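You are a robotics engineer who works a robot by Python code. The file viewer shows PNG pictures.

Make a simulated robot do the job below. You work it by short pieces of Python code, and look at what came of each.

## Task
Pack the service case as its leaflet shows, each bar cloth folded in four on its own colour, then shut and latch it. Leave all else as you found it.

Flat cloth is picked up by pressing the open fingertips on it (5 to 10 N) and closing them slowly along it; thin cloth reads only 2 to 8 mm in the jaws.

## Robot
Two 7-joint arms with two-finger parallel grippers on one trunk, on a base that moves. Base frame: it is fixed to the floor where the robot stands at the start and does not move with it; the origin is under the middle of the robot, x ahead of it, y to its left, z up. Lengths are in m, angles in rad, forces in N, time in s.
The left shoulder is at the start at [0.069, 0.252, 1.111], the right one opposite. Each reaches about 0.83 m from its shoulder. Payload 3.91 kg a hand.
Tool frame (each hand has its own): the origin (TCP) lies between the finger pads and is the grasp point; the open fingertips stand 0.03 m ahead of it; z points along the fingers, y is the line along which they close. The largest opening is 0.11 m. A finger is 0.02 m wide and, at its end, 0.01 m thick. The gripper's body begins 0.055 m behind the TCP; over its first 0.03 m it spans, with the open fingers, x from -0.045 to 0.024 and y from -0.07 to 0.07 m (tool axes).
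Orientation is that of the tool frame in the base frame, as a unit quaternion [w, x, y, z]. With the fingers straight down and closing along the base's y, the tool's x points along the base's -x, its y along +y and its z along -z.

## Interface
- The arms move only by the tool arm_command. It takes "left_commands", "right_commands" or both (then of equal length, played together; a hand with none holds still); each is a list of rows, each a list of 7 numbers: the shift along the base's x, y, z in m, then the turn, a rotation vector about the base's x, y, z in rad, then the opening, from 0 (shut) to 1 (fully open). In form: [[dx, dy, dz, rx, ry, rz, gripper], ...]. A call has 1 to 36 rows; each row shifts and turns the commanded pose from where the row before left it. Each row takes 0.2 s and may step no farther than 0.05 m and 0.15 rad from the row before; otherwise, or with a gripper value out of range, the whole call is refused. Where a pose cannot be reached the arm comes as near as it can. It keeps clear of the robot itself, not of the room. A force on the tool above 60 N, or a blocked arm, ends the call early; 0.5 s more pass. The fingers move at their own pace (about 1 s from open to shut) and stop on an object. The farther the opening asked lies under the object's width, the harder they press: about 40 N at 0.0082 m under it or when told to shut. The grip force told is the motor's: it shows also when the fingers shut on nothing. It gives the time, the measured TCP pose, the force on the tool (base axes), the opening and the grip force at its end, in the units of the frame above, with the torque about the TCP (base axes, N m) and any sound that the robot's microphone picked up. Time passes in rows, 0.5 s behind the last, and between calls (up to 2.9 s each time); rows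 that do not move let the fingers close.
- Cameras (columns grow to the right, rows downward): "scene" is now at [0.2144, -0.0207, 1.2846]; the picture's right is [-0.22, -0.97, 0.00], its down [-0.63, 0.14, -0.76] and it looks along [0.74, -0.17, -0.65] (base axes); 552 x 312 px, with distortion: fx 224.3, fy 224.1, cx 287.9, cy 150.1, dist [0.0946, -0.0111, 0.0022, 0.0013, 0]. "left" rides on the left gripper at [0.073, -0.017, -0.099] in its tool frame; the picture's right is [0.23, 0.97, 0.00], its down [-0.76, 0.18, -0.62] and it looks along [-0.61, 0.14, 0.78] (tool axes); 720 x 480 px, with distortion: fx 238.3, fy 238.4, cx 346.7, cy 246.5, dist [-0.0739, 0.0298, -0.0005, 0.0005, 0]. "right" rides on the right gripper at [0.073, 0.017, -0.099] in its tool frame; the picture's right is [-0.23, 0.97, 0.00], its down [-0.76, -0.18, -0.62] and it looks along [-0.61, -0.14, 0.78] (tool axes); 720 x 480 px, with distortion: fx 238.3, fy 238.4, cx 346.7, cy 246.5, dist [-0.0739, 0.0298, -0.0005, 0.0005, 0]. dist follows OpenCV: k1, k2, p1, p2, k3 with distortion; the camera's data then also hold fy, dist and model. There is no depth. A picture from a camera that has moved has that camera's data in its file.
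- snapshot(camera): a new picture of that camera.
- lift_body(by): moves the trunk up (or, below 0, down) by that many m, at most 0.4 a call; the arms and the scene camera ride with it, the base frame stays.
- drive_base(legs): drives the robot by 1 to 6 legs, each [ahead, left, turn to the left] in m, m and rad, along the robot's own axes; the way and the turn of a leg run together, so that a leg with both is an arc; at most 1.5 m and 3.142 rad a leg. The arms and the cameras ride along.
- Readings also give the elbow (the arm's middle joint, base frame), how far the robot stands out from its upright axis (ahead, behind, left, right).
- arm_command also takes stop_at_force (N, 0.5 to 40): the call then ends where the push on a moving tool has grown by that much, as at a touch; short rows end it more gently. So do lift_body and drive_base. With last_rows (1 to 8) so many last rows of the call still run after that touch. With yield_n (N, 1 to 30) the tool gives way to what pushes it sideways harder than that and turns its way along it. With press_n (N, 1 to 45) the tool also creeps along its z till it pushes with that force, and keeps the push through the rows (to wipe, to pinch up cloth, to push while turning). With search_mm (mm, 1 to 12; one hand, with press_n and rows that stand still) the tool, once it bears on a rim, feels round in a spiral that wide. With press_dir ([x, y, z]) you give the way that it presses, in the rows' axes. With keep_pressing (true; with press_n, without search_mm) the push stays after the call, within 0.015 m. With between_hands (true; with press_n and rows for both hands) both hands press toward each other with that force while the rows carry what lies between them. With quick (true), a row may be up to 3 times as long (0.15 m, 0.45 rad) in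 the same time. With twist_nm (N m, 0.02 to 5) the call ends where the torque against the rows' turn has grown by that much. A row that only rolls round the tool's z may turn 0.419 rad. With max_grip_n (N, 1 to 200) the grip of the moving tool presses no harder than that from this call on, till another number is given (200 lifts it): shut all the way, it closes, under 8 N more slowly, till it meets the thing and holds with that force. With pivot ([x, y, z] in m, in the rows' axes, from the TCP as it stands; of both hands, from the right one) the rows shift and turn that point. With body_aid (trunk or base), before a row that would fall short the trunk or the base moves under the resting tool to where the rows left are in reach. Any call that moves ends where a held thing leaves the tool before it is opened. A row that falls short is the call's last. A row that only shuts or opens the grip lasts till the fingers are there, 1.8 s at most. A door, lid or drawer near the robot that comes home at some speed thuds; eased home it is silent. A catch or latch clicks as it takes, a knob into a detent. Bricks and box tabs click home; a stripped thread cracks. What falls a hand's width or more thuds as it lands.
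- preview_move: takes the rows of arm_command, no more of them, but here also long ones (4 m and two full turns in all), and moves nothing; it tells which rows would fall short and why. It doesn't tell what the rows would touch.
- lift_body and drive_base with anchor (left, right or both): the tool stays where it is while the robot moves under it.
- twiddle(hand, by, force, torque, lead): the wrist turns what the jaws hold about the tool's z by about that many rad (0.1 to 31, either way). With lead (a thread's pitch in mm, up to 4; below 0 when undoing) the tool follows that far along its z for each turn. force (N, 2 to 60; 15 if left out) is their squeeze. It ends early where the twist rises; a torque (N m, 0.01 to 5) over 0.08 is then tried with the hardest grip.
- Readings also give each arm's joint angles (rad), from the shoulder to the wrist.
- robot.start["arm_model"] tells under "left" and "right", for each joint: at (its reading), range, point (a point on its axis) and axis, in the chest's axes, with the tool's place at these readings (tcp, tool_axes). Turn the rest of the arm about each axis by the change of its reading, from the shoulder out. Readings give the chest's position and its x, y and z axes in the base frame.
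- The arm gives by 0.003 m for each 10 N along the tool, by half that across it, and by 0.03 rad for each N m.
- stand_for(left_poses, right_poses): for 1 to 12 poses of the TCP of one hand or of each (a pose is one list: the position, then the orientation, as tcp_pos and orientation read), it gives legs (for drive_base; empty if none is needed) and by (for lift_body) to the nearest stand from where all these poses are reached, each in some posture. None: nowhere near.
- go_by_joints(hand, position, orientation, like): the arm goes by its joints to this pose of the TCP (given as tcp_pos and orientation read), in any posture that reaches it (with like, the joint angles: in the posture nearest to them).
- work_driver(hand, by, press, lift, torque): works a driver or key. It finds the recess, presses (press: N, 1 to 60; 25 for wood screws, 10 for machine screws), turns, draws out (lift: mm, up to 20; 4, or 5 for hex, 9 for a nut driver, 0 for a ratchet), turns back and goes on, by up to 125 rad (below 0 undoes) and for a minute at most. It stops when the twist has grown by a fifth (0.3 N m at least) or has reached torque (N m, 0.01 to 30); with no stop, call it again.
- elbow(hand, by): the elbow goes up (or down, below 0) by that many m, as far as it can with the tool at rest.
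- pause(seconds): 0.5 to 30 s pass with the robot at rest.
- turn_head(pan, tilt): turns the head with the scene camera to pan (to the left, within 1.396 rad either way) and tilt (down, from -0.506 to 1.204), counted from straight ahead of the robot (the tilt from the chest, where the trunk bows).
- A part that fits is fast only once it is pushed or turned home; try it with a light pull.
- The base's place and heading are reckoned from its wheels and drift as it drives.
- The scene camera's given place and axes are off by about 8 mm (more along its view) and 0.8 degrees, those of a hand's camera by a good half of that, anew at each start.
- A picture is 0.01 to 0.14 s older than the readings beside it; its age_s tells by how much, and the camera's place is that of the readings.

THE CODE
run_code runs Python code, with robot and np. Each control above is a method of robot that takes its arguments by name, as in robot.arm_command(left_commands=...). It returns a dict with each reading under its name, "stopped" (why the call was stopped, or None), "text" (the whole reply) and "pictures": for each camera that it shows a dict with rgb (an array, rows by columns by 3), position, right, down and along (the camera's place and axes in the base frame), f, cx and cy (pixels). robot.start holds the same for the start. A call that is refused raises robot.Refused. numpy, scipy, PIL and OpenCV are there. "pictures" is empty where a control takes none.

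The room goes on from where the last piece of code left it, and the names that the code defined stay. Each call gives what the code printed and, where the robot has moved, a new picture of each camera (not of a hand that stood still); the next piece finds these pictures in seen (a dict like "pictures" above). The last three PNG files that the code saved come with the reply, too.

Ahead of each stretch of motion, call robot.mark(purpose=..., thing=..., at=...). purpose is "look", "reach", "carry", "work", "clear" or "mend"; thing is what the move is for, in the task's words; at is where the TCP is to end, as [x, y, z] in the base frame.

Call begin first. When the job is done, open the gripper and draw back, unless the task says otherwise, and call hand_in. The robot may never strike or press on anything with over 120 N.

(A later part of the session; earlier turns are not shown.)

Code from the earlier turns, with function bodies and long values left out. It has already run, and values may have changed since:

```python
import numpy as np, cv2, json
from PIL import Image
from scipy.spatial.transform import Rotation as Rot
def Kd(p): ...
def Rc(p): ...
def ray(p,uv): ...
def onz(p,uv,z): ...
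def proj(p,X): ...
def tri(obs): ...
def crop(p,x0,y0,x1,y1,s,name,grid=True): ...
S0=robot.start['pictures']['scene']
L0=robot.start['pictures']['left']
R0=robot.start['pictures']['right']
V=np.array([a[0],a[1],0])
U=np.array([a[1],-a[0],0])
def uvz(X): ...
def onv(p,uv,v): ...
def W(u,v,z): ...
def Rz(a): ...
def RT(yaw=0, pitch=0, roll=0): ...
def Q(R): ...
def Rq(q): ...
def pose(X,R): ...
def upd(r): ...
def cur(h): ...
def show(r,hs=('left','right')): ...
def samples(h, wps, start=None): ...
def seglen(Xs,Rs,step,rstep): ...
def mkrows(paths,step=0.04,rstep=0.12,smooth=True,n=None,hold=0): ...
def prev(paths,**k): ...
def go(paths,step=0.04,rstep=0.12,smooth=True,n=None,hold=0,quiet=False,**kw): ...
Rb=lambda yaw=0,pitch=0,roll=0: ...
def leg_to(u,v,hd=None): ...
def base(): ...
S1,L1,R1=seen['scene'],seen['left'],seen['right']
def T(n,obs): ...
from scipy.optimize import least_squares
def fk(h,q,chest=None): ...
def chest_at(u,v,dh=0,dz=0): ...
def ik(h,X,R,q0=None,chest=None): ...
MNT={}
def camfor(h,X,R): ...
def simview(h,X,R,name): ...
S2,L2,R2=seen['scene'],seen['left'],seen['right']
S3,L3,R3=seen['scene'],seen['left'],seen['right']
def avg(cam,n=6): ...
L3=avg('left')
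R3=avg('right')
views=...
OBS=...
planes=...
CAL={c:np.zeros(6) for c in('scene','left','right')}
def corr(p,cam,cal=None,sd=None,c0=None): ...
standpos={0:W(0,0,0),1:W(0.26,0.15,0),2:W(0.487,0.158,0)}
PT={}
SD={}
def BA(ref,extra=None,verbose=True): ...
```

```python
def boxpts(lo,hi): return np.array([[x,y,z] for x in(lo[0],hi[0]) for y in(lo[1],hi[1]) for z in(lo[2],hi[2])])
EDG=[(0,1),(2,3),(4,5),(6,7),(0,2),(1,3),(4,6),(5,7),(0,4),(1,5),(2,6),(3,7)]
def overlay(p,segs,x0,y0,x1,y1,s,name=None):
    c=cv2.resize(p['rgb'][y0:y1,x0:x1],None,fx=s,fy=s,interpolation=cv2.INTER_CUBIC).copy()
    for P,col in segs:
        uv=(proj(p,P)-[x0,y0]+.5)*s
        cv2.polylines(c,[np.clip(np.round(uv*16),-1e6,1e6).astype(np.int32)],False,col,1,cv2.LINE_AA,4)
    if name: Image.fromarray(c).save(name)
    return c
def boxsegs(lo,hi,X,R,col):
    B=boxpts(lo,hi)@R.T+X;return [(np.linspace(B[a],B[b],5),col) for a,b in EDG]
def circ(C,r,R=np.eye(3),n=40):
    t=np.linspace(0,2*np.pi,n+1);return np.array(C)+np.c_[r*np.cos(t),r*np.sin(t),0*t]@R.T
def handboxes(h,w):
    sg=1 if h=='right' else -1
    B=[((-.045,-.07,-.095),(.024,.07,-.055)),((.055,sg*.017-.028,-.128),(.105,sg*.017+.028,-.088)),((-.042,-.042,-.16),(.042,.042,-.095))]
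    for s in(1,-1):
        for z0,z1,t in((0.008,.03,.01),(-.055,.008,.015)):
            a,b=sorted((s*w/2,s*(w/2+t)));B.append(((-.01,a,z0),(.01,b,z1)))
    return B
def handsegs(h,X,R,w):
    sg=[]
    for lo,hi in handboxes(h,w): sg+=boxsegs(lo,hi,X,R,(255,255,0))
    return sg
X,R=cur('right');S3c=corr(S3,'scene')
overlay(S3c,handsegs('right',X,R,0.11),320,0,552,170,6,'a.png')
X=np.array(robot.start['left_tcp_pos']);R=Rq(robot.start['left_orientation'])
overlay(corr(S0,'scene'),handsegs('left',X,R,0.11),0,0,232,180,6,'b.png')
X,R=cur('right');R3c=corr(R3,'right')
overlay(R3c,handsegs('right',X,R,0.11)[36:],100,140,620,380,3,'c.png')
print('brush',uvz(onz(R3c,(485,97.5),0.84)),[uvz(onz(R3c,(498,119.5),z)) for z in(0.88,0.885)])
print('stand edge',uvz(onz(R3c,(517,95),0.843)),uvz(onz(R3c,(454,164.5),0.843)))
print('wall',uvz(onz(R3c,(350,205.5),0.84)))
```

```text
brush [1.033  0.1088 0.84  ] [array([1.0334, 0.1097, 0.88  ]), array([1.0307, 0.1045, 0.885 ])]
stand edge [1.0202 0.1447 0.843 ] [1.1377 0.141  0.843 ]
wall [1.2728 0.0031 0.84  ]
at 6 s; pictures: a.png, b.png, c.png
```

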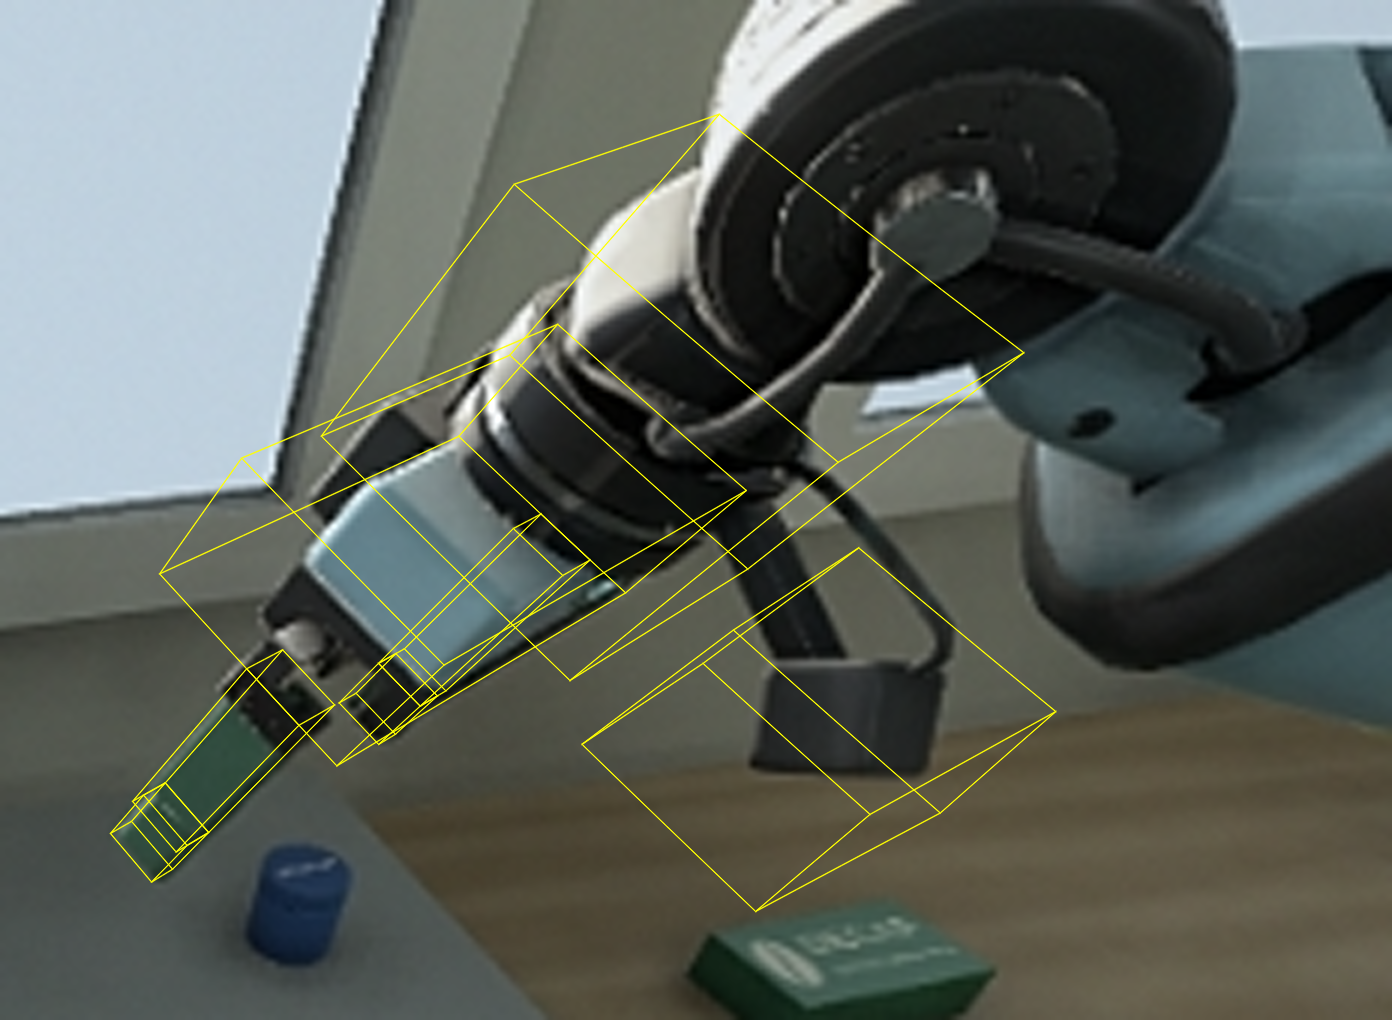

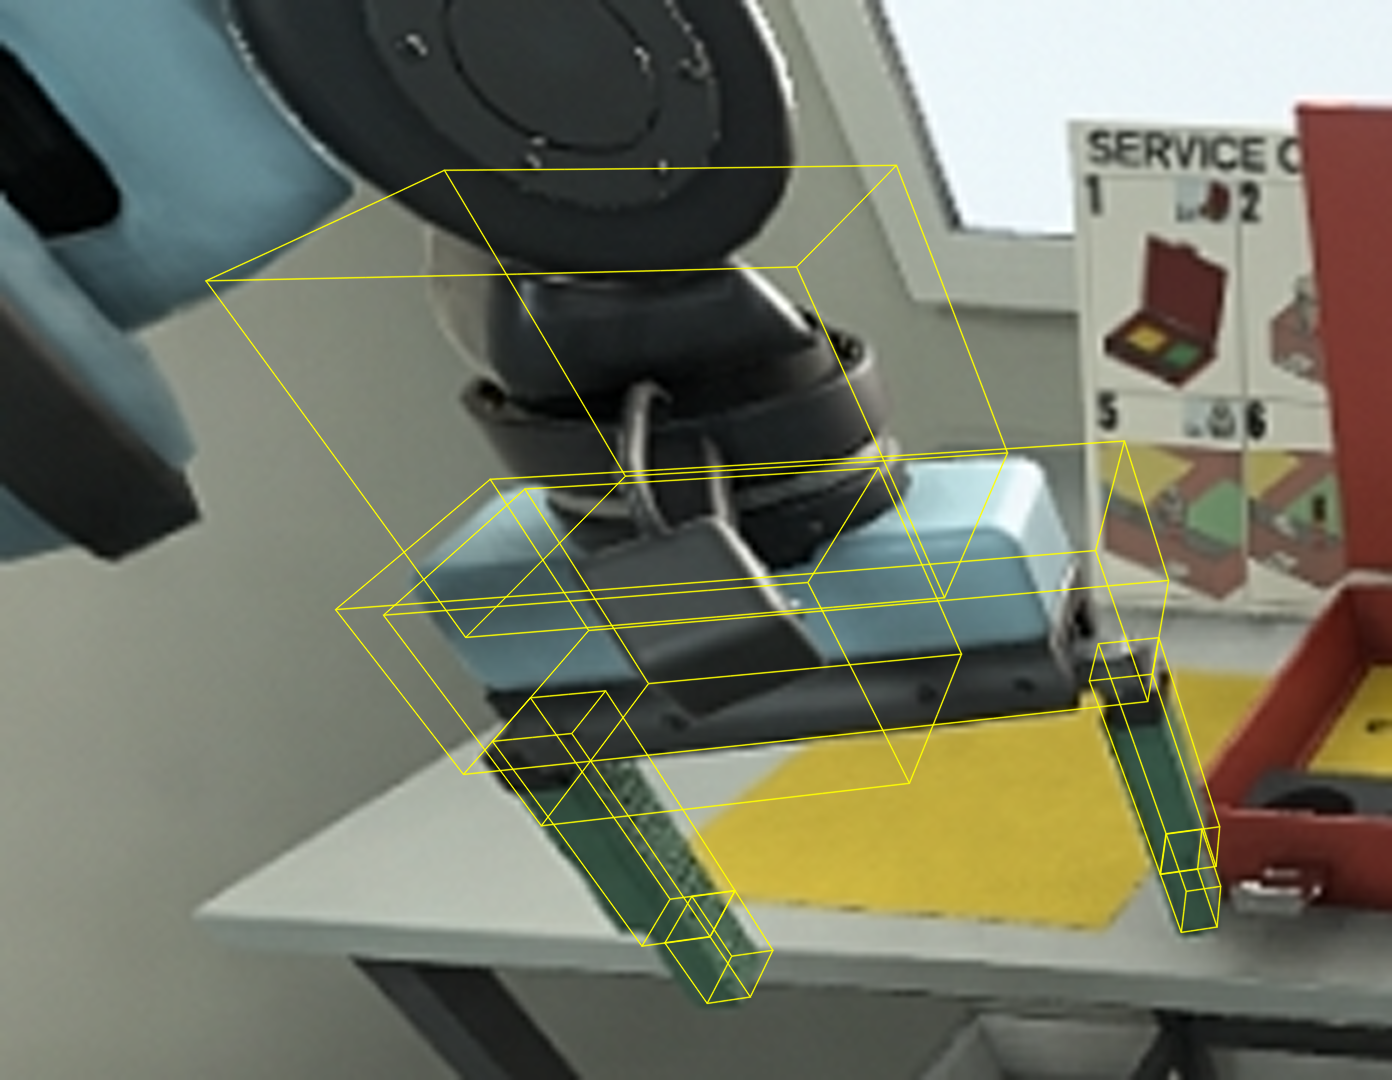

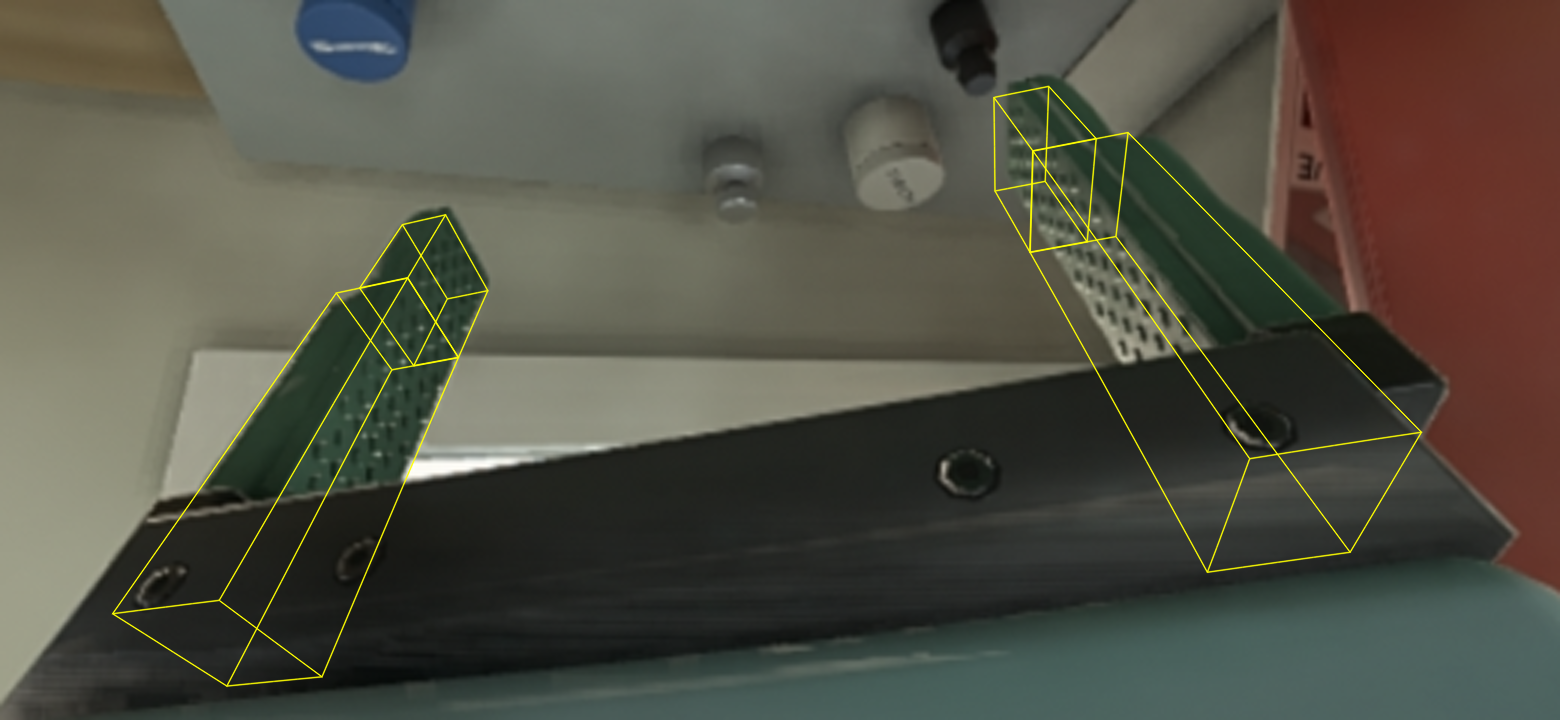

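```python
def cc(p,x0,y0,w,h,s):
    crop(p,x0,y0,x0+w,y0+h,s,'t.png');return np.array(Image.open('t.png'))
Image.fromarray(np.vstack([np.hstack([cc(R3,220,195,60,60,10),cc(R1,420,155,60,60,10)]),np.hstack([cc(L3,215,165,60,60,10),cc(L1,415,205,60,60,10)])])).save('a.png')
import os;os.remove('t.png')
```

```text
at 6 s; pictures: a.png
```

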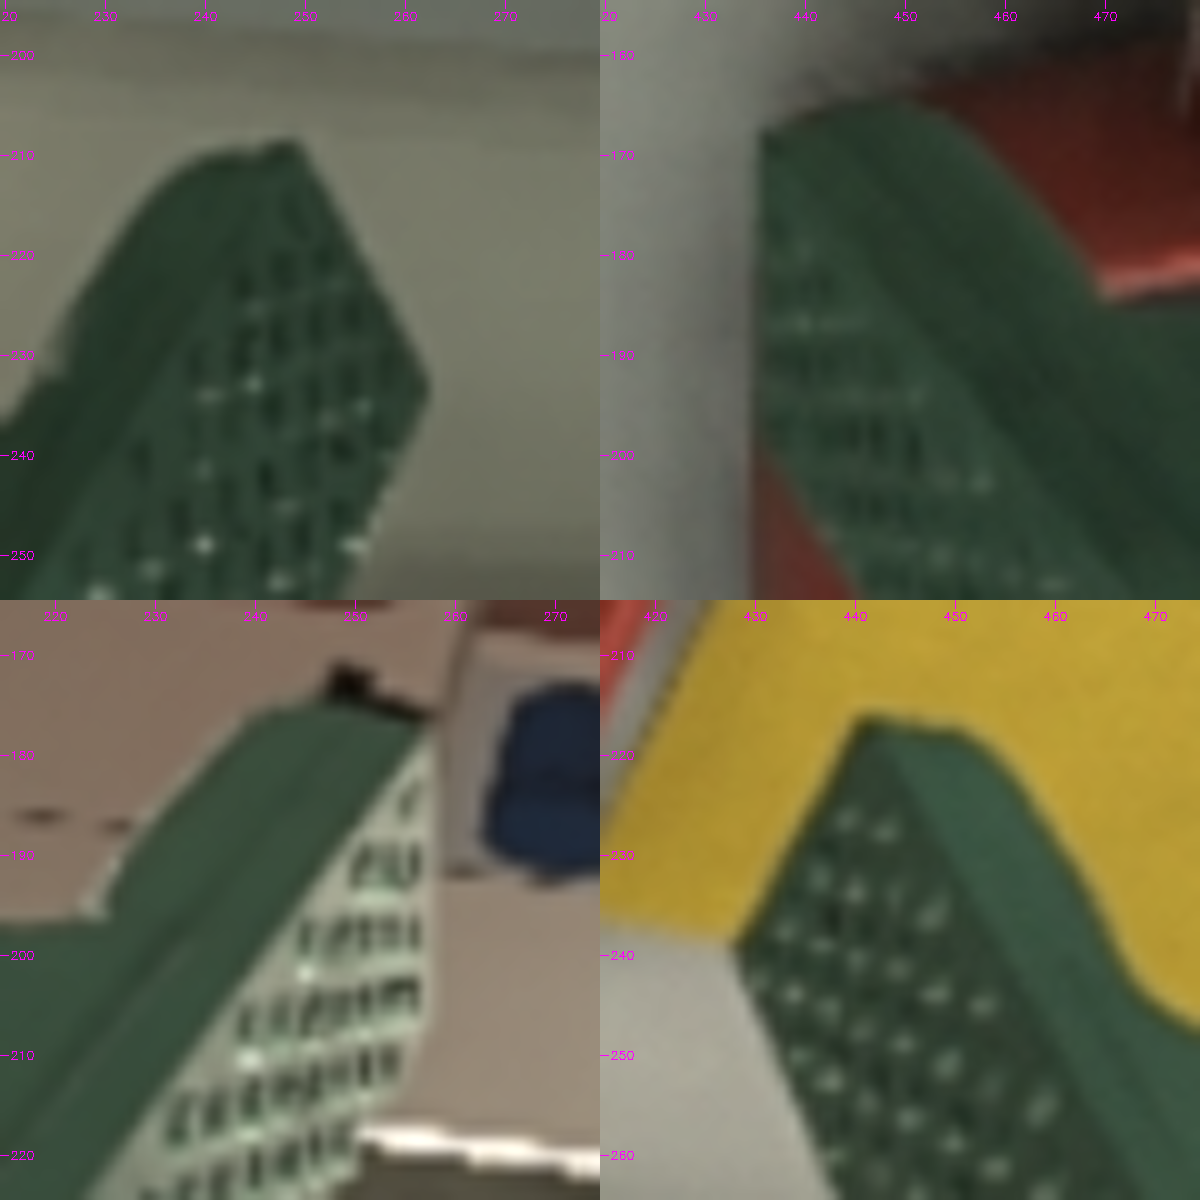

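```python
def mnt_nom(h):
    sg=1 if h=='right' else -1
    return MNT[h]
# average mount over the stands with known readings
ms={h:[MNT[h]] for h in MNT}
for h,p in(('left',L3),('right',R3)):
    rr=robot.snapshot(camera=h);p=rr['pictures'][h]
    X,R=cur(h);ms[h].append((R.T@(p['position']-X),R.T@Rc(p)));print(h,ms[h][-1][0],Rot.from_matrix(ms[h][-1][1]@MNT[h][1].T).as_rotvec())
print(rr.keys())
```

```text
left [ 0.074  -0.0157 -0.0966] [-0.0002 -0.0019  0.0003]
right [ 0.0732  0.0162 -0.0972] [ 0.0009  0.0037 -0.0002]
dict_keys(['stopped', 'text', 'taken', 'pictures'])
at 6 s; pictures: none, as the robot has not moved
```

```python
for h in MNT:
    M=Rot.from_matrix([m[1] for m in ms[h]]).mean().as_matrix()
    MNT[h]=(np.array([0.0733,0.0168*(1 if h=='right' else -1),-0.0985]),M)
FT={'right':[((.01,-.055,.03),(249.3,208.2)),((-.01,-.055,.03),(262.7,233.3)),((.01,.055,.03),(435.3,167.3)),((-.01,.055,.03),(434.8,198))],
    'left':[((.01,-.055,.03),(257.8,176.3)),((-.01,-.055,.03),(258,206.5)),((.01,.055,.03),(440.3,215.7)),((-.01,.055,.03),(427.5,239.5))]}
for h in FT:
    p=camfor(h,np.zeros(3),np.eye(3))
    print(h,proj(p,[a for a,b in FT[h]])-[b for a,b in FT[h]],proj(corr(p,h),[a for a,b in FT[h]])-[b for a,b in FT[h]])
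def BA(ref,extra=None,verbose=True,only=None):
    names=list(OBS);others=[s for s in standpos if s!=ref];vn=list(views)
    x0=np.r_[np.concatenate([CAL[c] for c in CAL]),np.zeros(3),np.zeros(3*len(others)),np.zeros(6*len(vn)),np.concatenate([PT[n] if n in PT else tri([(views[v][0],uv) for v,uv in OBS[n].items()])[0] for n in names])]
    def unpack(x):
        cal={c:x[6*i:6*i+6] for i,c in enumerate(CAL)};ft=x[18:21];k=21
        sd={s:x[k+3*i:k+3*i+3] for i,s in enumerate(others)};k+=3*len(others);sd[ref]=np.zeros(3)
        vd={v:x[k+6*i:k+6*i+6] for i,v in enumerate(vn)};k+=6*len(vn)
        return cal,ft,sd,vd,{n:x[k+3*i:k+3*i+3] for i,n in enumerate(names)}
    byv={v:[(n,OBS[n][v]) for n in names if v in OBS[n]] for v in vn}
    pn={h:camfor(h,np.zeros(3),np.eye(3)) for h in FT}
    def f(x,rep=False):
        cal,ft,sd,vd,P=unpack(x);res=[]
        for v,(p,c,s) in views.items():
            res.append(vd[v]/np.array([.0007]*3+[.002]*3))
            if not byv[v]: continue
            q=corr(p,c,{c:cal[c]+vd[v]},sd[s],standpos[s])
            e=proj(q,[P[n] for n,_ in byv[v]])-np.array([uv for _,uv in byv[v]]);res.append(e.ravel()/0.5)
            if rep:
                bad=[(n,np.round(ee,1).tolist()) for (n,_),ee in zip(byv[v],e) if np.linalg.norm(ee)>1.2]
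                if bad or not only: print(v,'rms',np.sqrt((e**2).mean()).round(2),bad)
        for h in FT:
            A=np.array([a for a,b in FT[h]]);e=proj(corr(pn[h],h,cal),A+np.sign(A)*ft)-[b for a,b in FT[h]];res.append(e.ravel()/0.5)
            if rep and not only: print(h,'tips',e.round(1).ravel(),ft)
        res.append(ft/0.001)
        for c in cal: res.append(cal[c]/(np.array([.004,.004,.007]+[.009]*3)*(1 if c=='scene' else .6)))
        for s in others: res.append(sd[s]/np.array([.008,.008,.012]))
        for pl,ns in planes.items():
            z=np.array([P[n][2] for n in ns]);res.append((z-z.mean())/0.0005)
        if extra: res.append(extra(P))
        return np.concatenate(res)
    s=least_squares(f,x0,loss='soft_l1',x_scale=0.01,max_nfev=20)
    cal,ft,sd,vd,P=unpack(s.x);CAL.update(cal);PT.update(P);SD.update(sd)
    if verbose:
        f(s.x,True);print(CAL,sd)
        for n in only or names: print(n,uvz(P[n]))
BA(2)
```

```text
right [[ 9.255   7.6662]
 [ 8.8211  7.1359]
 [ 1.8482 11.0397]
 [ 2.3778 10.4386]] [[-1.8218  1.6276]
 [-1.2054  1.6787]
 [-6.6267  3.4971]
 [-5.6234  3.8024]]
left [[-1.4601  1.7661]
 [-1.752   1.6533]
 [-5.436   0.1587]
 [-5.6785  0.9215]] [[ 0.4827  0.8317]
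 [ 0.1244  0.6491]
 [-4.2283 -1.102 ]
 [-4.4658 -0.3455]]
S0 rms 0.33 []
L0 rms 0.13 []
S1 rms 0.37 []
L1 rms 0.33 [('ybBL', [-1.1, 0.8])]
R1 rms 0.35 []
L2 rms 0.32 []
R2 rms 0.3 [('lidBR', [1.0, -0.8])]
S3 rms 0.37 []
L3 rms 0.33 []
R3 rms 0.24 []
right tips [-0.2 -0.2  0.  -0.4 -0.2  0.3  0.4  0.4] [-0.0001  0.0016 -0.0001]
left tips [ 0.2  0.4 -0.1 -0.1  0.2 -0.3 -0.2 -0. ] [-0.0001  0.0016 -0.0001]
{'scene': array([ 0.0059,  0.0059, -0.0052,  0.0151, -0.0011,  0.0111]), 'left': array([-0.0019,  0.0005, -0.0007, -0.0023, -0.003 ,  0.    ]), 'right': array([ 0.0024,  0.0034,  0.002 , -0.0127,  0.0078,  0.0033])} {0: array([-0.0085,  0.0059, -0.0055]), 1: array([-0.0033,  0.0024, -0.0025]), 2: array([0., 0., 0.])}
gNL [0.6748 0.0081 0.8413]
gNR [ 0.6668 -0.2412  0.8414]
gFL [ 0.9262 -0.001   0.8415]
gFR [ 0.9186 -0.2507  0.8416]
yNR [0.681  0.4096 0.8415]
yFR [0.9323 0.4004 0.8415]
yFL [0.9397 0.6501 0.8413]
h1 [0.7527 0.3272 0.8658]
h2 [0.7514 0.2636 0.866 ]
h3 [0.7509 0.2033 0.8659]
h4 [0.7491 0.145  0.8657]
h5 [0.7486 0.0838 0.8658]
foamBL [0.7947 0.3634 0.8659]
foamBR [0.7884 0.0458 0.8658]
ybBL [0.9438 0.3521 0.8478]
ybFL [0.8029 0.3542 0.8479]
ybFR [0.8003 0.2149 0.8479]
gbFR [0.797  0.0543 0.8479]
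gbBR [0.9359 0.0502 0.8479]
lidBL [0.965  0.3637 0.9046]
lidBR [0.959  0.0356 0.9027]
lidTR [1.0263 0.034  1.1403]
lidTL [1.0323 0.3633 1.1395]
tabL [1.0364 0.2336 1.1611]
leafTL [1.1651 0.5658 1.1038]
leafTR [1.1545 0.1436 1.1049]
leafBL [1.0116 0.5662 0.8458]
blue [ 1.133  -0.2015  0.883 ]
white [1.1897 0.0563 0.8844]
black [1.1149 0.0609 0.8835]
steel [ 1.2329 -0.0236  0.8785]
at 6 s; pictures: none, as the robot has not moved
```

```python
def VC(n):
    p,c,s=views[n];return corr(p,c,CAL,SD[s],standpos[s])
R3c=VC('R3');L1c=VC('L1')
ZT=0.8405
IT={'white':(PT['white'],[(0.0215,0),(0.0215,0.044)]),'blue':(PT['blue'],[(0.0185,0),(0.019,0.043)]),'black':(PT['black'],[(0.0125,0),(0.0125,0.026),(0.007,0.031),(0.007,0.043)]),
    'steel':(PT['steel'],[(0.0165,0),(0.0165,0.02),(0.011,0.03),(0.011,0.036)]),'brush':(W(1.0335,0.1075,0),[(0.011,0),(0.01,0.014),(0.01,0.024),(0.008,0.042)])}
def itemsegs(n,C=None,z0=None):
    C=IT[n][0] if C is None else C;z0=ZT if z0 is None else z0
    return [(circ([C[0],C[1],z0+z],r),(255,255,0)) for r,z in IT[n][1]]
sg=sum([itemsegs(n) for n in IT],[])
a=overlay(R3c,sg,320,75,530,225,7,'a.png');overlay(R3c,sg,180,100,260,180,7,'b.png')
HR={'h1':0.0255,'h2':0.022,'h3':0.0155,'h4':0.02,'h5':0.0135}
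overlay(L1c,[(circ(PT[h],HR[h]),(255,255,0)) for h in HR],120,0,480,140,4,'c.png');
```

```text
at 6 s; pictures: a.png, b.png, c.png
```

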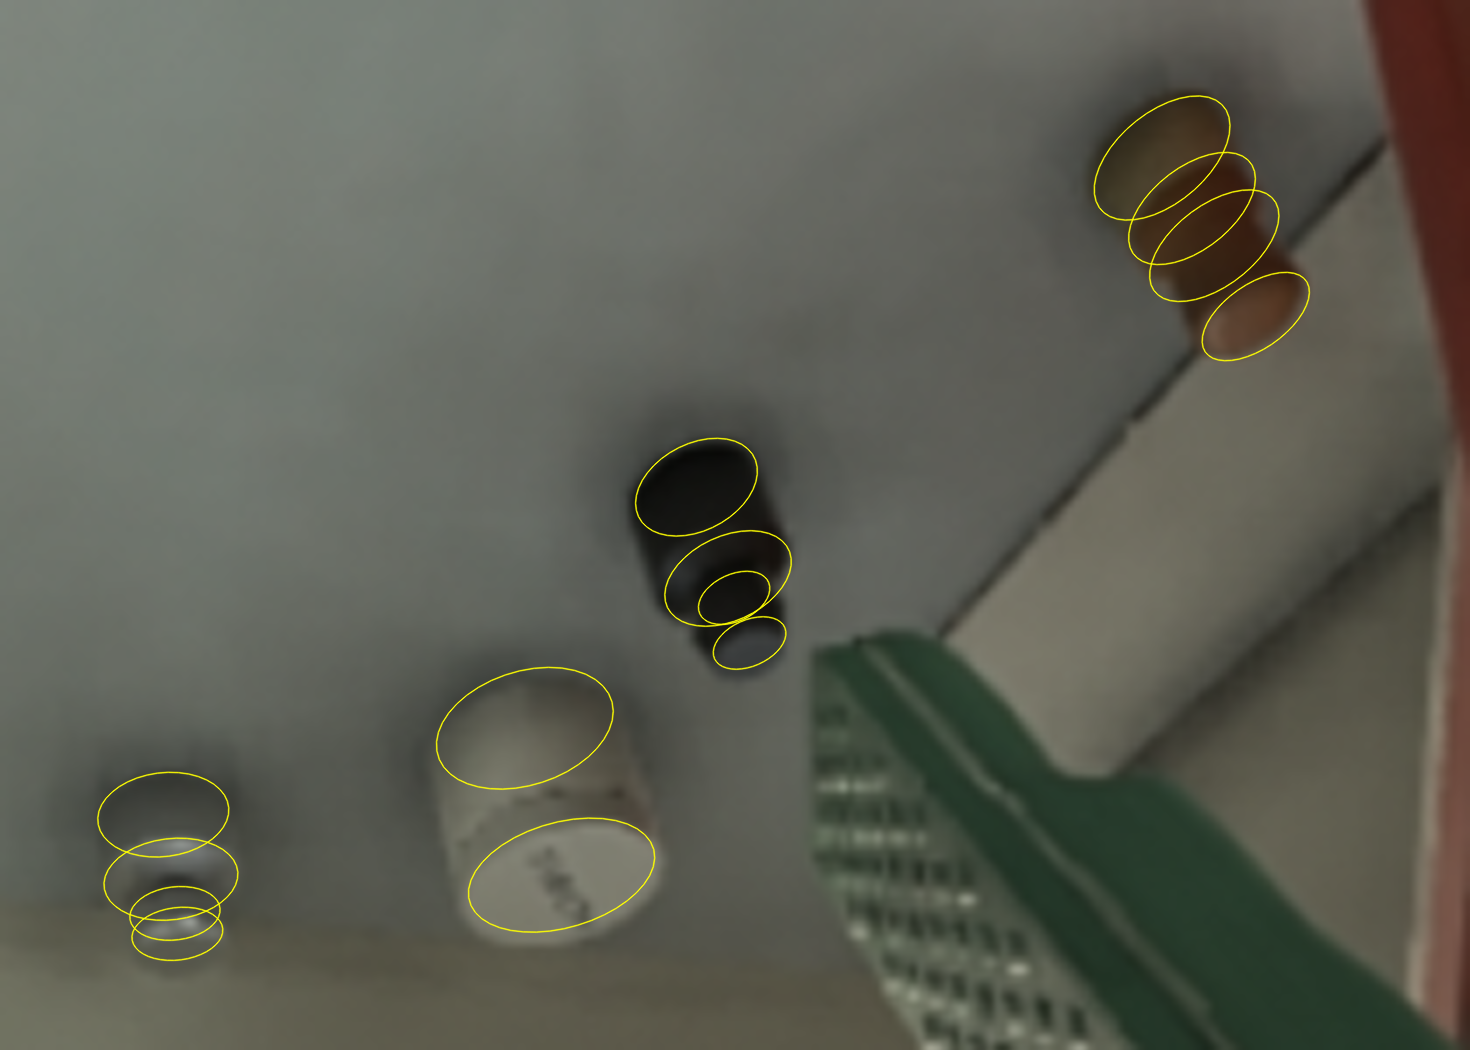

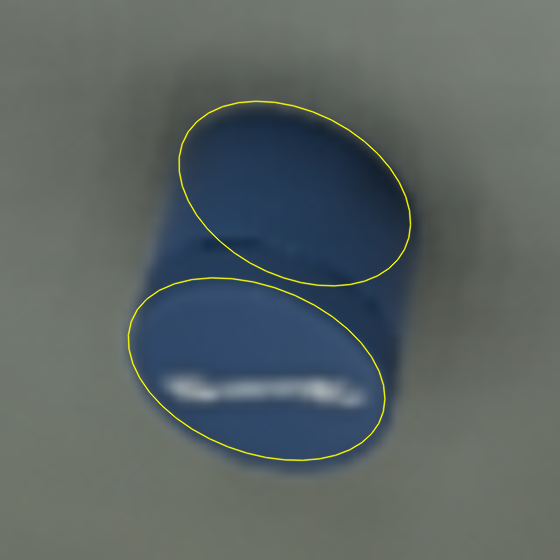

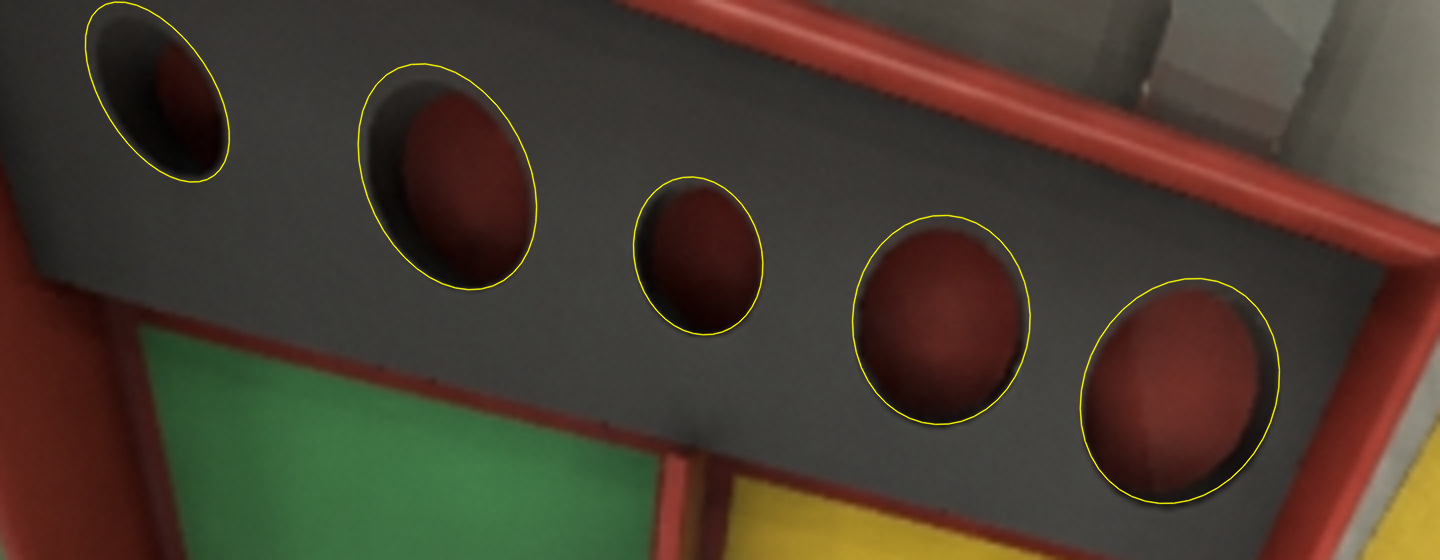

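```python
HR={'h1':0.0245,'h2':0.0207,'h3':0.0147,'h4':0.0182,'h5':0.0123}
IR={'white':0.023,'blue':0.0195,'black':0.013,'steel':0.017,'brush':0.011}
IP={n:uvz(IT[n][0])[:2].copy() for n in IT}
def gridbox(lo,hi,d=0.008):
    ax=[np.linspace(a,b,max(2,int(np.ceil((b-a)/d))+1)) for a,b in zip(lo,hi)]
    G=np.array(np.meshgrid(*ax,indexing='ij')).reshape(3,-1).T
    m=np.any((np.abs(G-lo)<1e-9)|(np.abs(G-hi)<1e-9),axis=1);return G[m]
_hc={}
def handpts(h,w):
    k=(h,round(w,3))
    if k in _hc: return _hc[k]
    sg=1 if h=='right' else -1;w=w+0.003
    D={'body':np.vstack([gridbox((-.022,-.063,-.095),(.024,.063,-.055)),gridbox((-.045,-.03,-.115),(-.02,.03,-.06))]),
       'cam':gridbox((.055,sg*.017-.022,-.13),(.095,sg*.017+.022,-.088)),
       'neck':np.vstack([circ((0,0,z),.04,n=24) for z in np.linspace(-.095,-.15,6)])}
    F=[]
    for s in(1,-1):
        for z0,z1,t in((0.012,.03,.0085),(-.055,.012,.015)):
            a,b=sorted((s*w/2,s*(w/2+t)));F.append(gridbox((-.01,a,z0),(.01,b,z1),0.005))
    D['fing']=np.vstack(F);_hc[k]=D;return D
def obox(c,ax,half): return (np.array(c),np.array(ax,float),np.array(half))
def slab(p0,p1,v0,v1,t):  # in u-z plane
    p0=np.array(p0);p1=np.array(p1);d=p1-p0;L=np.linalg.norm(d);d/=L;m=(p0+p1)/2
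    return obox([m[0],(v0+v1)/2,m[1]],[[d[0],0,d[1]],[0,1,0],[-d[1],0,d[0]]],[L/2,(v1-v0)/2,t/2])
def abox(lo,hi): lo=np.array(lo);hi=np.array(hi);return obox((lo+hi)/2,np.eye(3),(hi-lo)/2)
ENV={'table':abox((0.645,-1.2,0.80),(1.28,0.82,0.8405)),'wall':abox((1.272,-1.5,0),(1.4,1.2,2)),'sill':abox((1.255,-0.35,0.93),(1.4,0.9,2)),
 'lid':slab((0.964,0.902),(1.031,1.142),0.034,0.365,0.008),'tab':slab((1.031,1.14),(1.038,1.163),0.165,0.236,0.008),
 'leaf':slab((1.005,0.842),(1.158,1.105),0.143,0.567,0.006),'prop':abox((1.02,0.142,0.84),(1.20,0.567,0.847)),
 'cF':abox((0.703,0.039,0.84),(0.713,0.37,0.898)),'cB':abox((0.944,0.036,0.84),(0.956,0.366,0.898)),'cR':abox((0.703,0.036,0.84),(0.95,0.047,0.898)),'cL':abox((0.708,0.361,0.84),(0.955,0.372,0.898)),
 'foam':abox((0.71,0.04,0.84),(0.792,0.365,0.866)),'div':abox((0.79,0.199,0.84),(0.95,0.208,0.878))}
def dbox(P,b):
    q=np.abs((P-b[0])@b[1].T)-b[2];return np.linalg.norm(np.maximum(q,0),axis=1)+np.minimum(q.max(1),0)
MU=np.array([U,V,[0,0,1]])
def clear(h,X,R,w,q=None,chest=None,skip=(),top=4):
    out=[];parts={k:((P@R.T+X)@MU.T,0) for k,P in handpts(h,w).items()}
    parts['wrist']=(np.array([MU@(X-0.19*R[:,2])]),0.062)
    if q is not None:
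        _,_,P=fk(h,q,chest);parts['fore']=(np.linspace(P[3],P[5],12)@MU.T,0.06);parts['upper']=(np.linspace(P[1],P[3],8)@MU.T,0.07)
    for k,(P,r) in parts.items():
        for e,b in ENV.items():
            if e not in skip: out.append((round(float(dbox(P,b).min()-r),3),k,e))
        for n,c in IP.items():
            if n in skip: continue
            z1=0.885 if c[0]>0.9 else 0.893
            d=np.c_[np.linalg.norm(P[:,:2]-c,axis=1)-IR[n],P[:,2]-z1];out.append((round(float((np.linalg.norm(np.maximum(d,0),axis=1)+np.minimum(d.max(1),0)).min()-r),3),k,n))
    return sorted(out)[:top]
d2r=np.pi/180
def RF(a,l): return RT(a*d2r+np.pi,-l*d2r)   # camera on the upper side; fingers lean by l toward azimuth a
def tcp_for(c,zlow,R,off=0.009):
    # fingertip's lowest corner at zlow; pad line crosses the part's axis 'off' above that
    z=R[:,2];zt=zlow+0.03*(-z[2])+0.01*abs(R[2,0]);s=(zt-(zlow+off))/(-z[2])
    return W(c[0],c[1],zlow+off)-s*z
qr=np.array([2.0,0.9,-1.1,1.5,-1.6,1.4,0.0])
for n,a,l in[('white',60,30),('white',45,30),('blue',10,30),('black',75,35),('black',60,35),('steel',35,30),('brush',100,45),('brush',110,50),('brush',120,50),('brush',110,60),('brush',120,40)]:
    R=RF(a,l);X=tcp_for(IP[n],0.8615,R,0.012);q,e1,e2=ik('right',X,R,qr)
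    print(n,a,l,uvz(X),q.round(2),round(e1,3),clear('right',X,R,2*IR[n]+0.016,q,skip=(n,)))
for hn,n,a,l in[('h1','white',90,30),('h1','white',60,30),('h2','blue',70,30),('h3','black',70,35),('h4','steel',70,30),('h5','brush',90,50),('h5','brush',60,50),('h5','brush',120,50)]:
    R=RF(a,l);X=tcp_for(uvz(PT[hn]),0.8685,R,0.012);q,e1,e2=ik('right',X,R,qr)
    print(hn,a,l,uvz(X),q.round(2),round(e1,3),uvz(fk('right',q)[2][3]),clear('right',X,R,2*IR[n]+0.004,q,skip=(n,)))
```

```text
white 60 30 [1.1842 0.0468 0.8925] [ 1.82  0.39 -1.23  1.05 -1.67  1.18 -0.47] 0.0 [(0.011, 'fing', 'black'), (0.018, 'cam', 'sill'), (0.02, 'body', 'sill'), (0.021, 'fing', 'table')]
white 45 30 [1.1819 0.0485 0.8925] [ 1.82  0.42 -1.28  1.19 -1.82  1.13 -0.07] 0.0 [(0.017, 'fing', 'black'), (0.018, 'cam', 'sill'), (0.021, 'fing', 'table'), (0.023, 'fing', 'steel')]
blue 10 30 [ 1.1222 -0.2034  0.8925] [ 1.71  1.   -1.22  1.59 -1.97  1.13  0.41] 0.0 [(0.021, 'fing', 'table'), (0.081, 'body', 'table'), (0.088, 'cam', 'sill'), (0.105, 'cam', 'wall')]
black 75 35 [1.1116 0.0485 0.8918] [ 1.72  0.56 -1.18  1.39 -1.57  1.18 -0.61] 0.0 [(0.015, 'fing', 'white'), (0.021, 'fing', 'table'), (0.047, 'fing', 'brush'), (0.049, 'body', 'lid')]
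black 60 35 [1.1085 0.0498 0.8918] [ 1.73  0.61 -1.24  1.54 -1.74  1.08 -0.21] 0.0 [(0.019, 'fing', 'white'), (0.021, 'fing', 'table'), (0.028, 'wrist', 'lid'), (0.03, 'fore', 'lid')]
steel 35 30 [ 1.2239 -0.0299  0.8925] [ 1.84  0.45 -1.26  1.   -1.8   1.11 -0.12] 0.0 [(-0.023, 'cam', 'sill'), (-0.006, 'cam', 'wall'), (0.0, 'body', 'sill'), (0.009, 'fing', 'wall')]
brush 100 45 [1.0363 0.0915 0.8898] [ 1.59  0.55 -1.08  1.49 -1.36  1.28 -0.99] 0.0 [(-0.004, 'body', 'lid'), (0.021, 'fing', 'table'), (0.023, 'neck', 'lid'), (0.026, 'cam', 'lid')]
brush 110 50 [1.0396 0.0908 0.8884] [ 1.57  0.47 -1.01  1.32 -1.27  1.43 -1.23] 0.0 [(0.01, 'body', 'lid'), (0.021, 'fing', 'table'), (0.022, 'body', 'black'), (0.025, 'fing', 'leaf')]
brush 120 50 [1.0424 0.0921 0.8884] [ 1.61  0.38 -1.01  1.16 -1.25  1.59 -1.4 ] 0.0 [(0.011, 'body', 'black'), (0.021, 'body', 'lid'), (0.021, 'fing', 'leaf'), (0.021, 'fing', 'table')]
brush 110 60 [1.0404 0.0885 0.8852] [ 1.48  0.44 -0.9   1.25 -1.18  1.46 -1.33] 0.0 [(0.009, 'body', 'black'), (0.016, 'body', 'lid'), (0.019, 'fing', 'black'), (0.021, 'fing', 'table')]
brush 120 40 [1.0408 0.0948 0.8909] [ 1.68  0.4  -1.1   1.25 -1.34  1.56 -1.31] 0.0 [(0.013, 'body', 'lid'), (0.021, 'fing', 'leaf'), (0.021, 'fing', 'table'), (0.024, 'body', 'black')]
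h1 90 30 [0.7527 0.3162 0.8995] [ 1.72 -0.01 -1.49  2.1  -2.09  1.36  0.49] 0.0 [ 0.8698 -0.0561  0.9961] [(-0.002, 'fing', 'cF'), (0.003, 'fing', 'foam'), (0.021, 'fing', 'cL'), (0.028, 'fing', 'table')]
h1 60 30 [0.7472 0.3177 0.8995] [ 1.65 -0.13 -1.52  2.15 -2.36  1.66  1.08] 0.0 [ 0.8553 -0.0166  0.9773] [(-0.005, 'fing', 'cF'), (0.003, 'fing', 'foam'), (0.005, 'fing', 'cL'), (0.025, 'upper', 'cR')]
h2 70 30 [0.7477 0.2533 0.8995] [ 1.63  0.09 -1.48  2.35 -2.29  1.59  0.89] 0.0 [ 0.8606 -0.0913  0.9696] [(-0.004, 'fing', 'cF'), (0.003, 'fing', 'foam'), (0.028, 'fing', 'table'), (0.03, 'fing', 'div')]
h3 70 35 [0.7465 0.1912 0.8988] [ 0.9   0.06 -0.99  2.51 -2.62  2.01  0.22] 0.01 [ 0.7023 -0.0854  0.8096] [(-0.08, 'upper', 'table'), (-0.07, 'fore', 'table'), (-0.016, 'fore', 'cR'), (-0.014, 'fore', 'cF')]
h4 70 30 [0.7453 0.1347 0.8995] [ 1.09  0.23 -0.95  2.51 -2.27  2.01  0.37] 0.027 [ 0.7531 -0.1413  0.8447] [(-0.066, 'upper', 'table'), (-0.056, 'fore', 'table'), (-0.004, 'fing', 'cF'), (0.003, 'fing', 'foam')]
h5 90 50 [0.7486 0.066  0.8954] [ 0.48  0.13 -0.09  2.51 -1.89  2.01 -0.67] 0.023 [ 0.5801 -0.1287  0.7797] [(-0.052, 'fore', 'table'), (-0.002, 'upper', 'table'), (0.001, 'fing', 'cR'), (0.002, 'fing', 'foam')]
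h5 60 50 [0.7397 0.0684 0.8954] [ 0.31 -0.2   0.06  2.51 -2.25  2.01 -0.77] 0.068 [ 0.523  -0.0253  0.7848] [(-0.032, 'fore', 'table'), (-0.005, 'fing', 'cF'), (-0.004, 'fing', 'cR'), (0.002, 'fing', 'foam')]
h5 120 50 [0.7575 0.0684 0.8954] [ 1.42  0.97 -1.21  2.4  -1.31  1.08 -0.89] 0.0 [ 0.7313 -0.3487  0.9908] [(-0.004, 'fing', 'cR'), (0.003, 'fing', 'foam'), (0.01, 'fing', 'cF'), (0.015, 'body', 'cR')]
at 6 s; pictures: none, as the robot has not moved
```

```python
import re
def probe(**k):
    r=robot.stand_for(**k);L=r.get('legs')
    if L is None: return None
    (bu,bv),h=base();p=np.array([bu,bv])
    for a,l,t in L:
        p=p+Rz(h)[:2,:2]@np.array([a,l]);h+=t
    return p.round(3),round(h,2),r['by']
for v in(-0.3,-0.45,-0.6):
  for u in(1.0,1.08,1.16,1.22):
    print(u,v,probe(right_poses=[pose(W(u,v,0.9),RT())],left_poses=[pose(W(u,v+0.5,0.9),RT())]))
```

```text
1.0 -0.3 (array([0.487, 0.158]), np.float64(-0.0), 0.0)
1.08 -0.3 (array([0.562, 0.158]), np.float64(-0.0), 0.0)
1.16 -0.3 (array([0.562, 0.083]), np.float64(-0.0), 0.0)
1.22 -0.3 (array([0.562, 0.083]), np.float64(-0.0), 0.0)
1.0 -0.45 (array([0.562, 0.083]), np.float64(-0.0), 0.0)
1.08 -0.45 (array([0.562, 0.083]), np.float64(-0.0), 0.0)
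1.16 -0.45 (array([0.562, 0.083]), np.float64(-0.0), 0.0)
1.22 -0.45 None
1.0 -0.6 (array([ 0.484, -0.592]), np.float64(-0.0), 0.0)
1.08 -0.6 (array([ 0.559, -0.667]), np.float64(-0.0), 0.0)
1.16 -0.6 None
1.22 -0.6 None
at 6 s; pictures: scene
```

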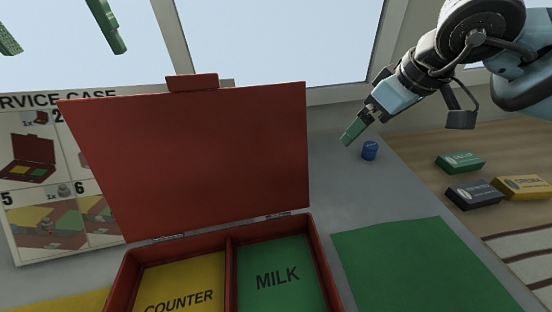

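```python
P={'left':[(W(1.125,0.335,1.205),RT(-0.15,-0.05))]}
q,e1,e2=ik('left',*P['left'][0]);print(q,e1,e2,clear('left',*P['left'][0],0.11,q))
print(uvz(camfor('left',*P['left'][0])['position']))
r=prev(P)
if 'every row' in r['text']:
    robot.mark(purpose='look',thing='leaflet',at=P['left'][0][0].tolist())
    r=go(P,step=0.025)
    L4=avg('left')
    im=L4['rgb'][0:220,130:540][::-1,::-1]
    im=(255*(im/255.)**0.75).astype(np.uint8)
    Image.fromarray(im).resize((410*4,220*4),Image.LANCZOS).save('a.png')
```

```text
[ 2.582  -0.0475 -2.1     0.1879  2.205  -2.0071  0.0782] 0.003039506215550836 0.012734691776948654 [(0.059, 'wrist', 'sill'), (0.066, 'fore', 'sill'), (0.069, 'fing', 'leaf'), (0.073, 'fing', 'tab')]
[1.055  0.3286 1.307 ]
rows 1
left hand would fall short: row 1 (row 1: joint 6 at its end (1 is at the shoulder); short by 0.005 m and 0.017 rad; the last pose is in reach with the trunk moved by 0.05 m; with body_aid the robot looks for a place from which the rows are in reach)
at 6 s; pictures: scene
```

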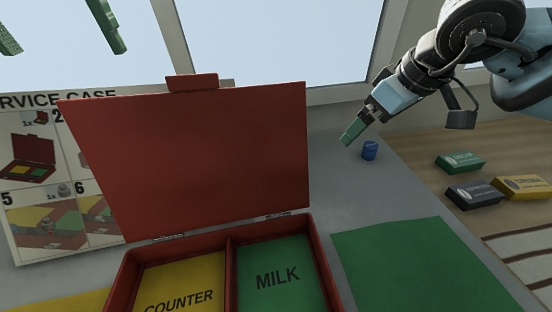

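```python
P={'left':[(W(1.122,0.34,1.195),RT(-0.15,0.0))]}
q,e1,e2=ik('left',*P['left'][0]);print(q,e1,e2,clear('left',*P['left'][0],0.11,q))
print(uvz(camfor('left',*P['left'][0])['position']))
r=prev(P)
if 'every row' in r['text']:
    robot.mark(purpose='look',thing='leaflet',at=P['left'][0][0].tolist())
    r=go(P,step=0.025)
    L4=avg('left')
    im=L4['rgb'][0:220,130:540][::-1,::-1]
    im=(255*(im/255.)**0.75).astype(np.uint8)
    Image.fromarray(im).resize((410*4,220*4),Image.LANCZOS).save('a.png')
```

```text
[ 2.5496  0.1482 -1.6479  0.557   1.8326 -1.9622  0.2922] 3.7459039105372366e-07 1.6061015354632952e-06 [(0.06, 'fing', 'leaf'), (0.071, 'wrist', 'sill'), (0.072, 'fing', 'lid'), (0.072, 'fing', 'tab')]
[1.047  0.3343 1.2935]
rows 1
every row is in reach
t 7.1 stopped: None
left uvz [1.1214 0.3432 1.1935] z-ax [-0.0004  0.004  -1.    ] y-ax [0.1484 0.9889 0.0039] F [ 0.2 -0.  -0.2] T [-0.   -0.05  0.04] w 0.11 gf 0.1
   q [2.543, 0.159, -1.634, 0.569, 1.813, -1.965, 0.293] elbow [0.857  0.4365 1.26  ]
  > left joints allow a turn about the tool's z of: [3.316, -2.618]
at 7 s; pictures: scene, left, a.png
```

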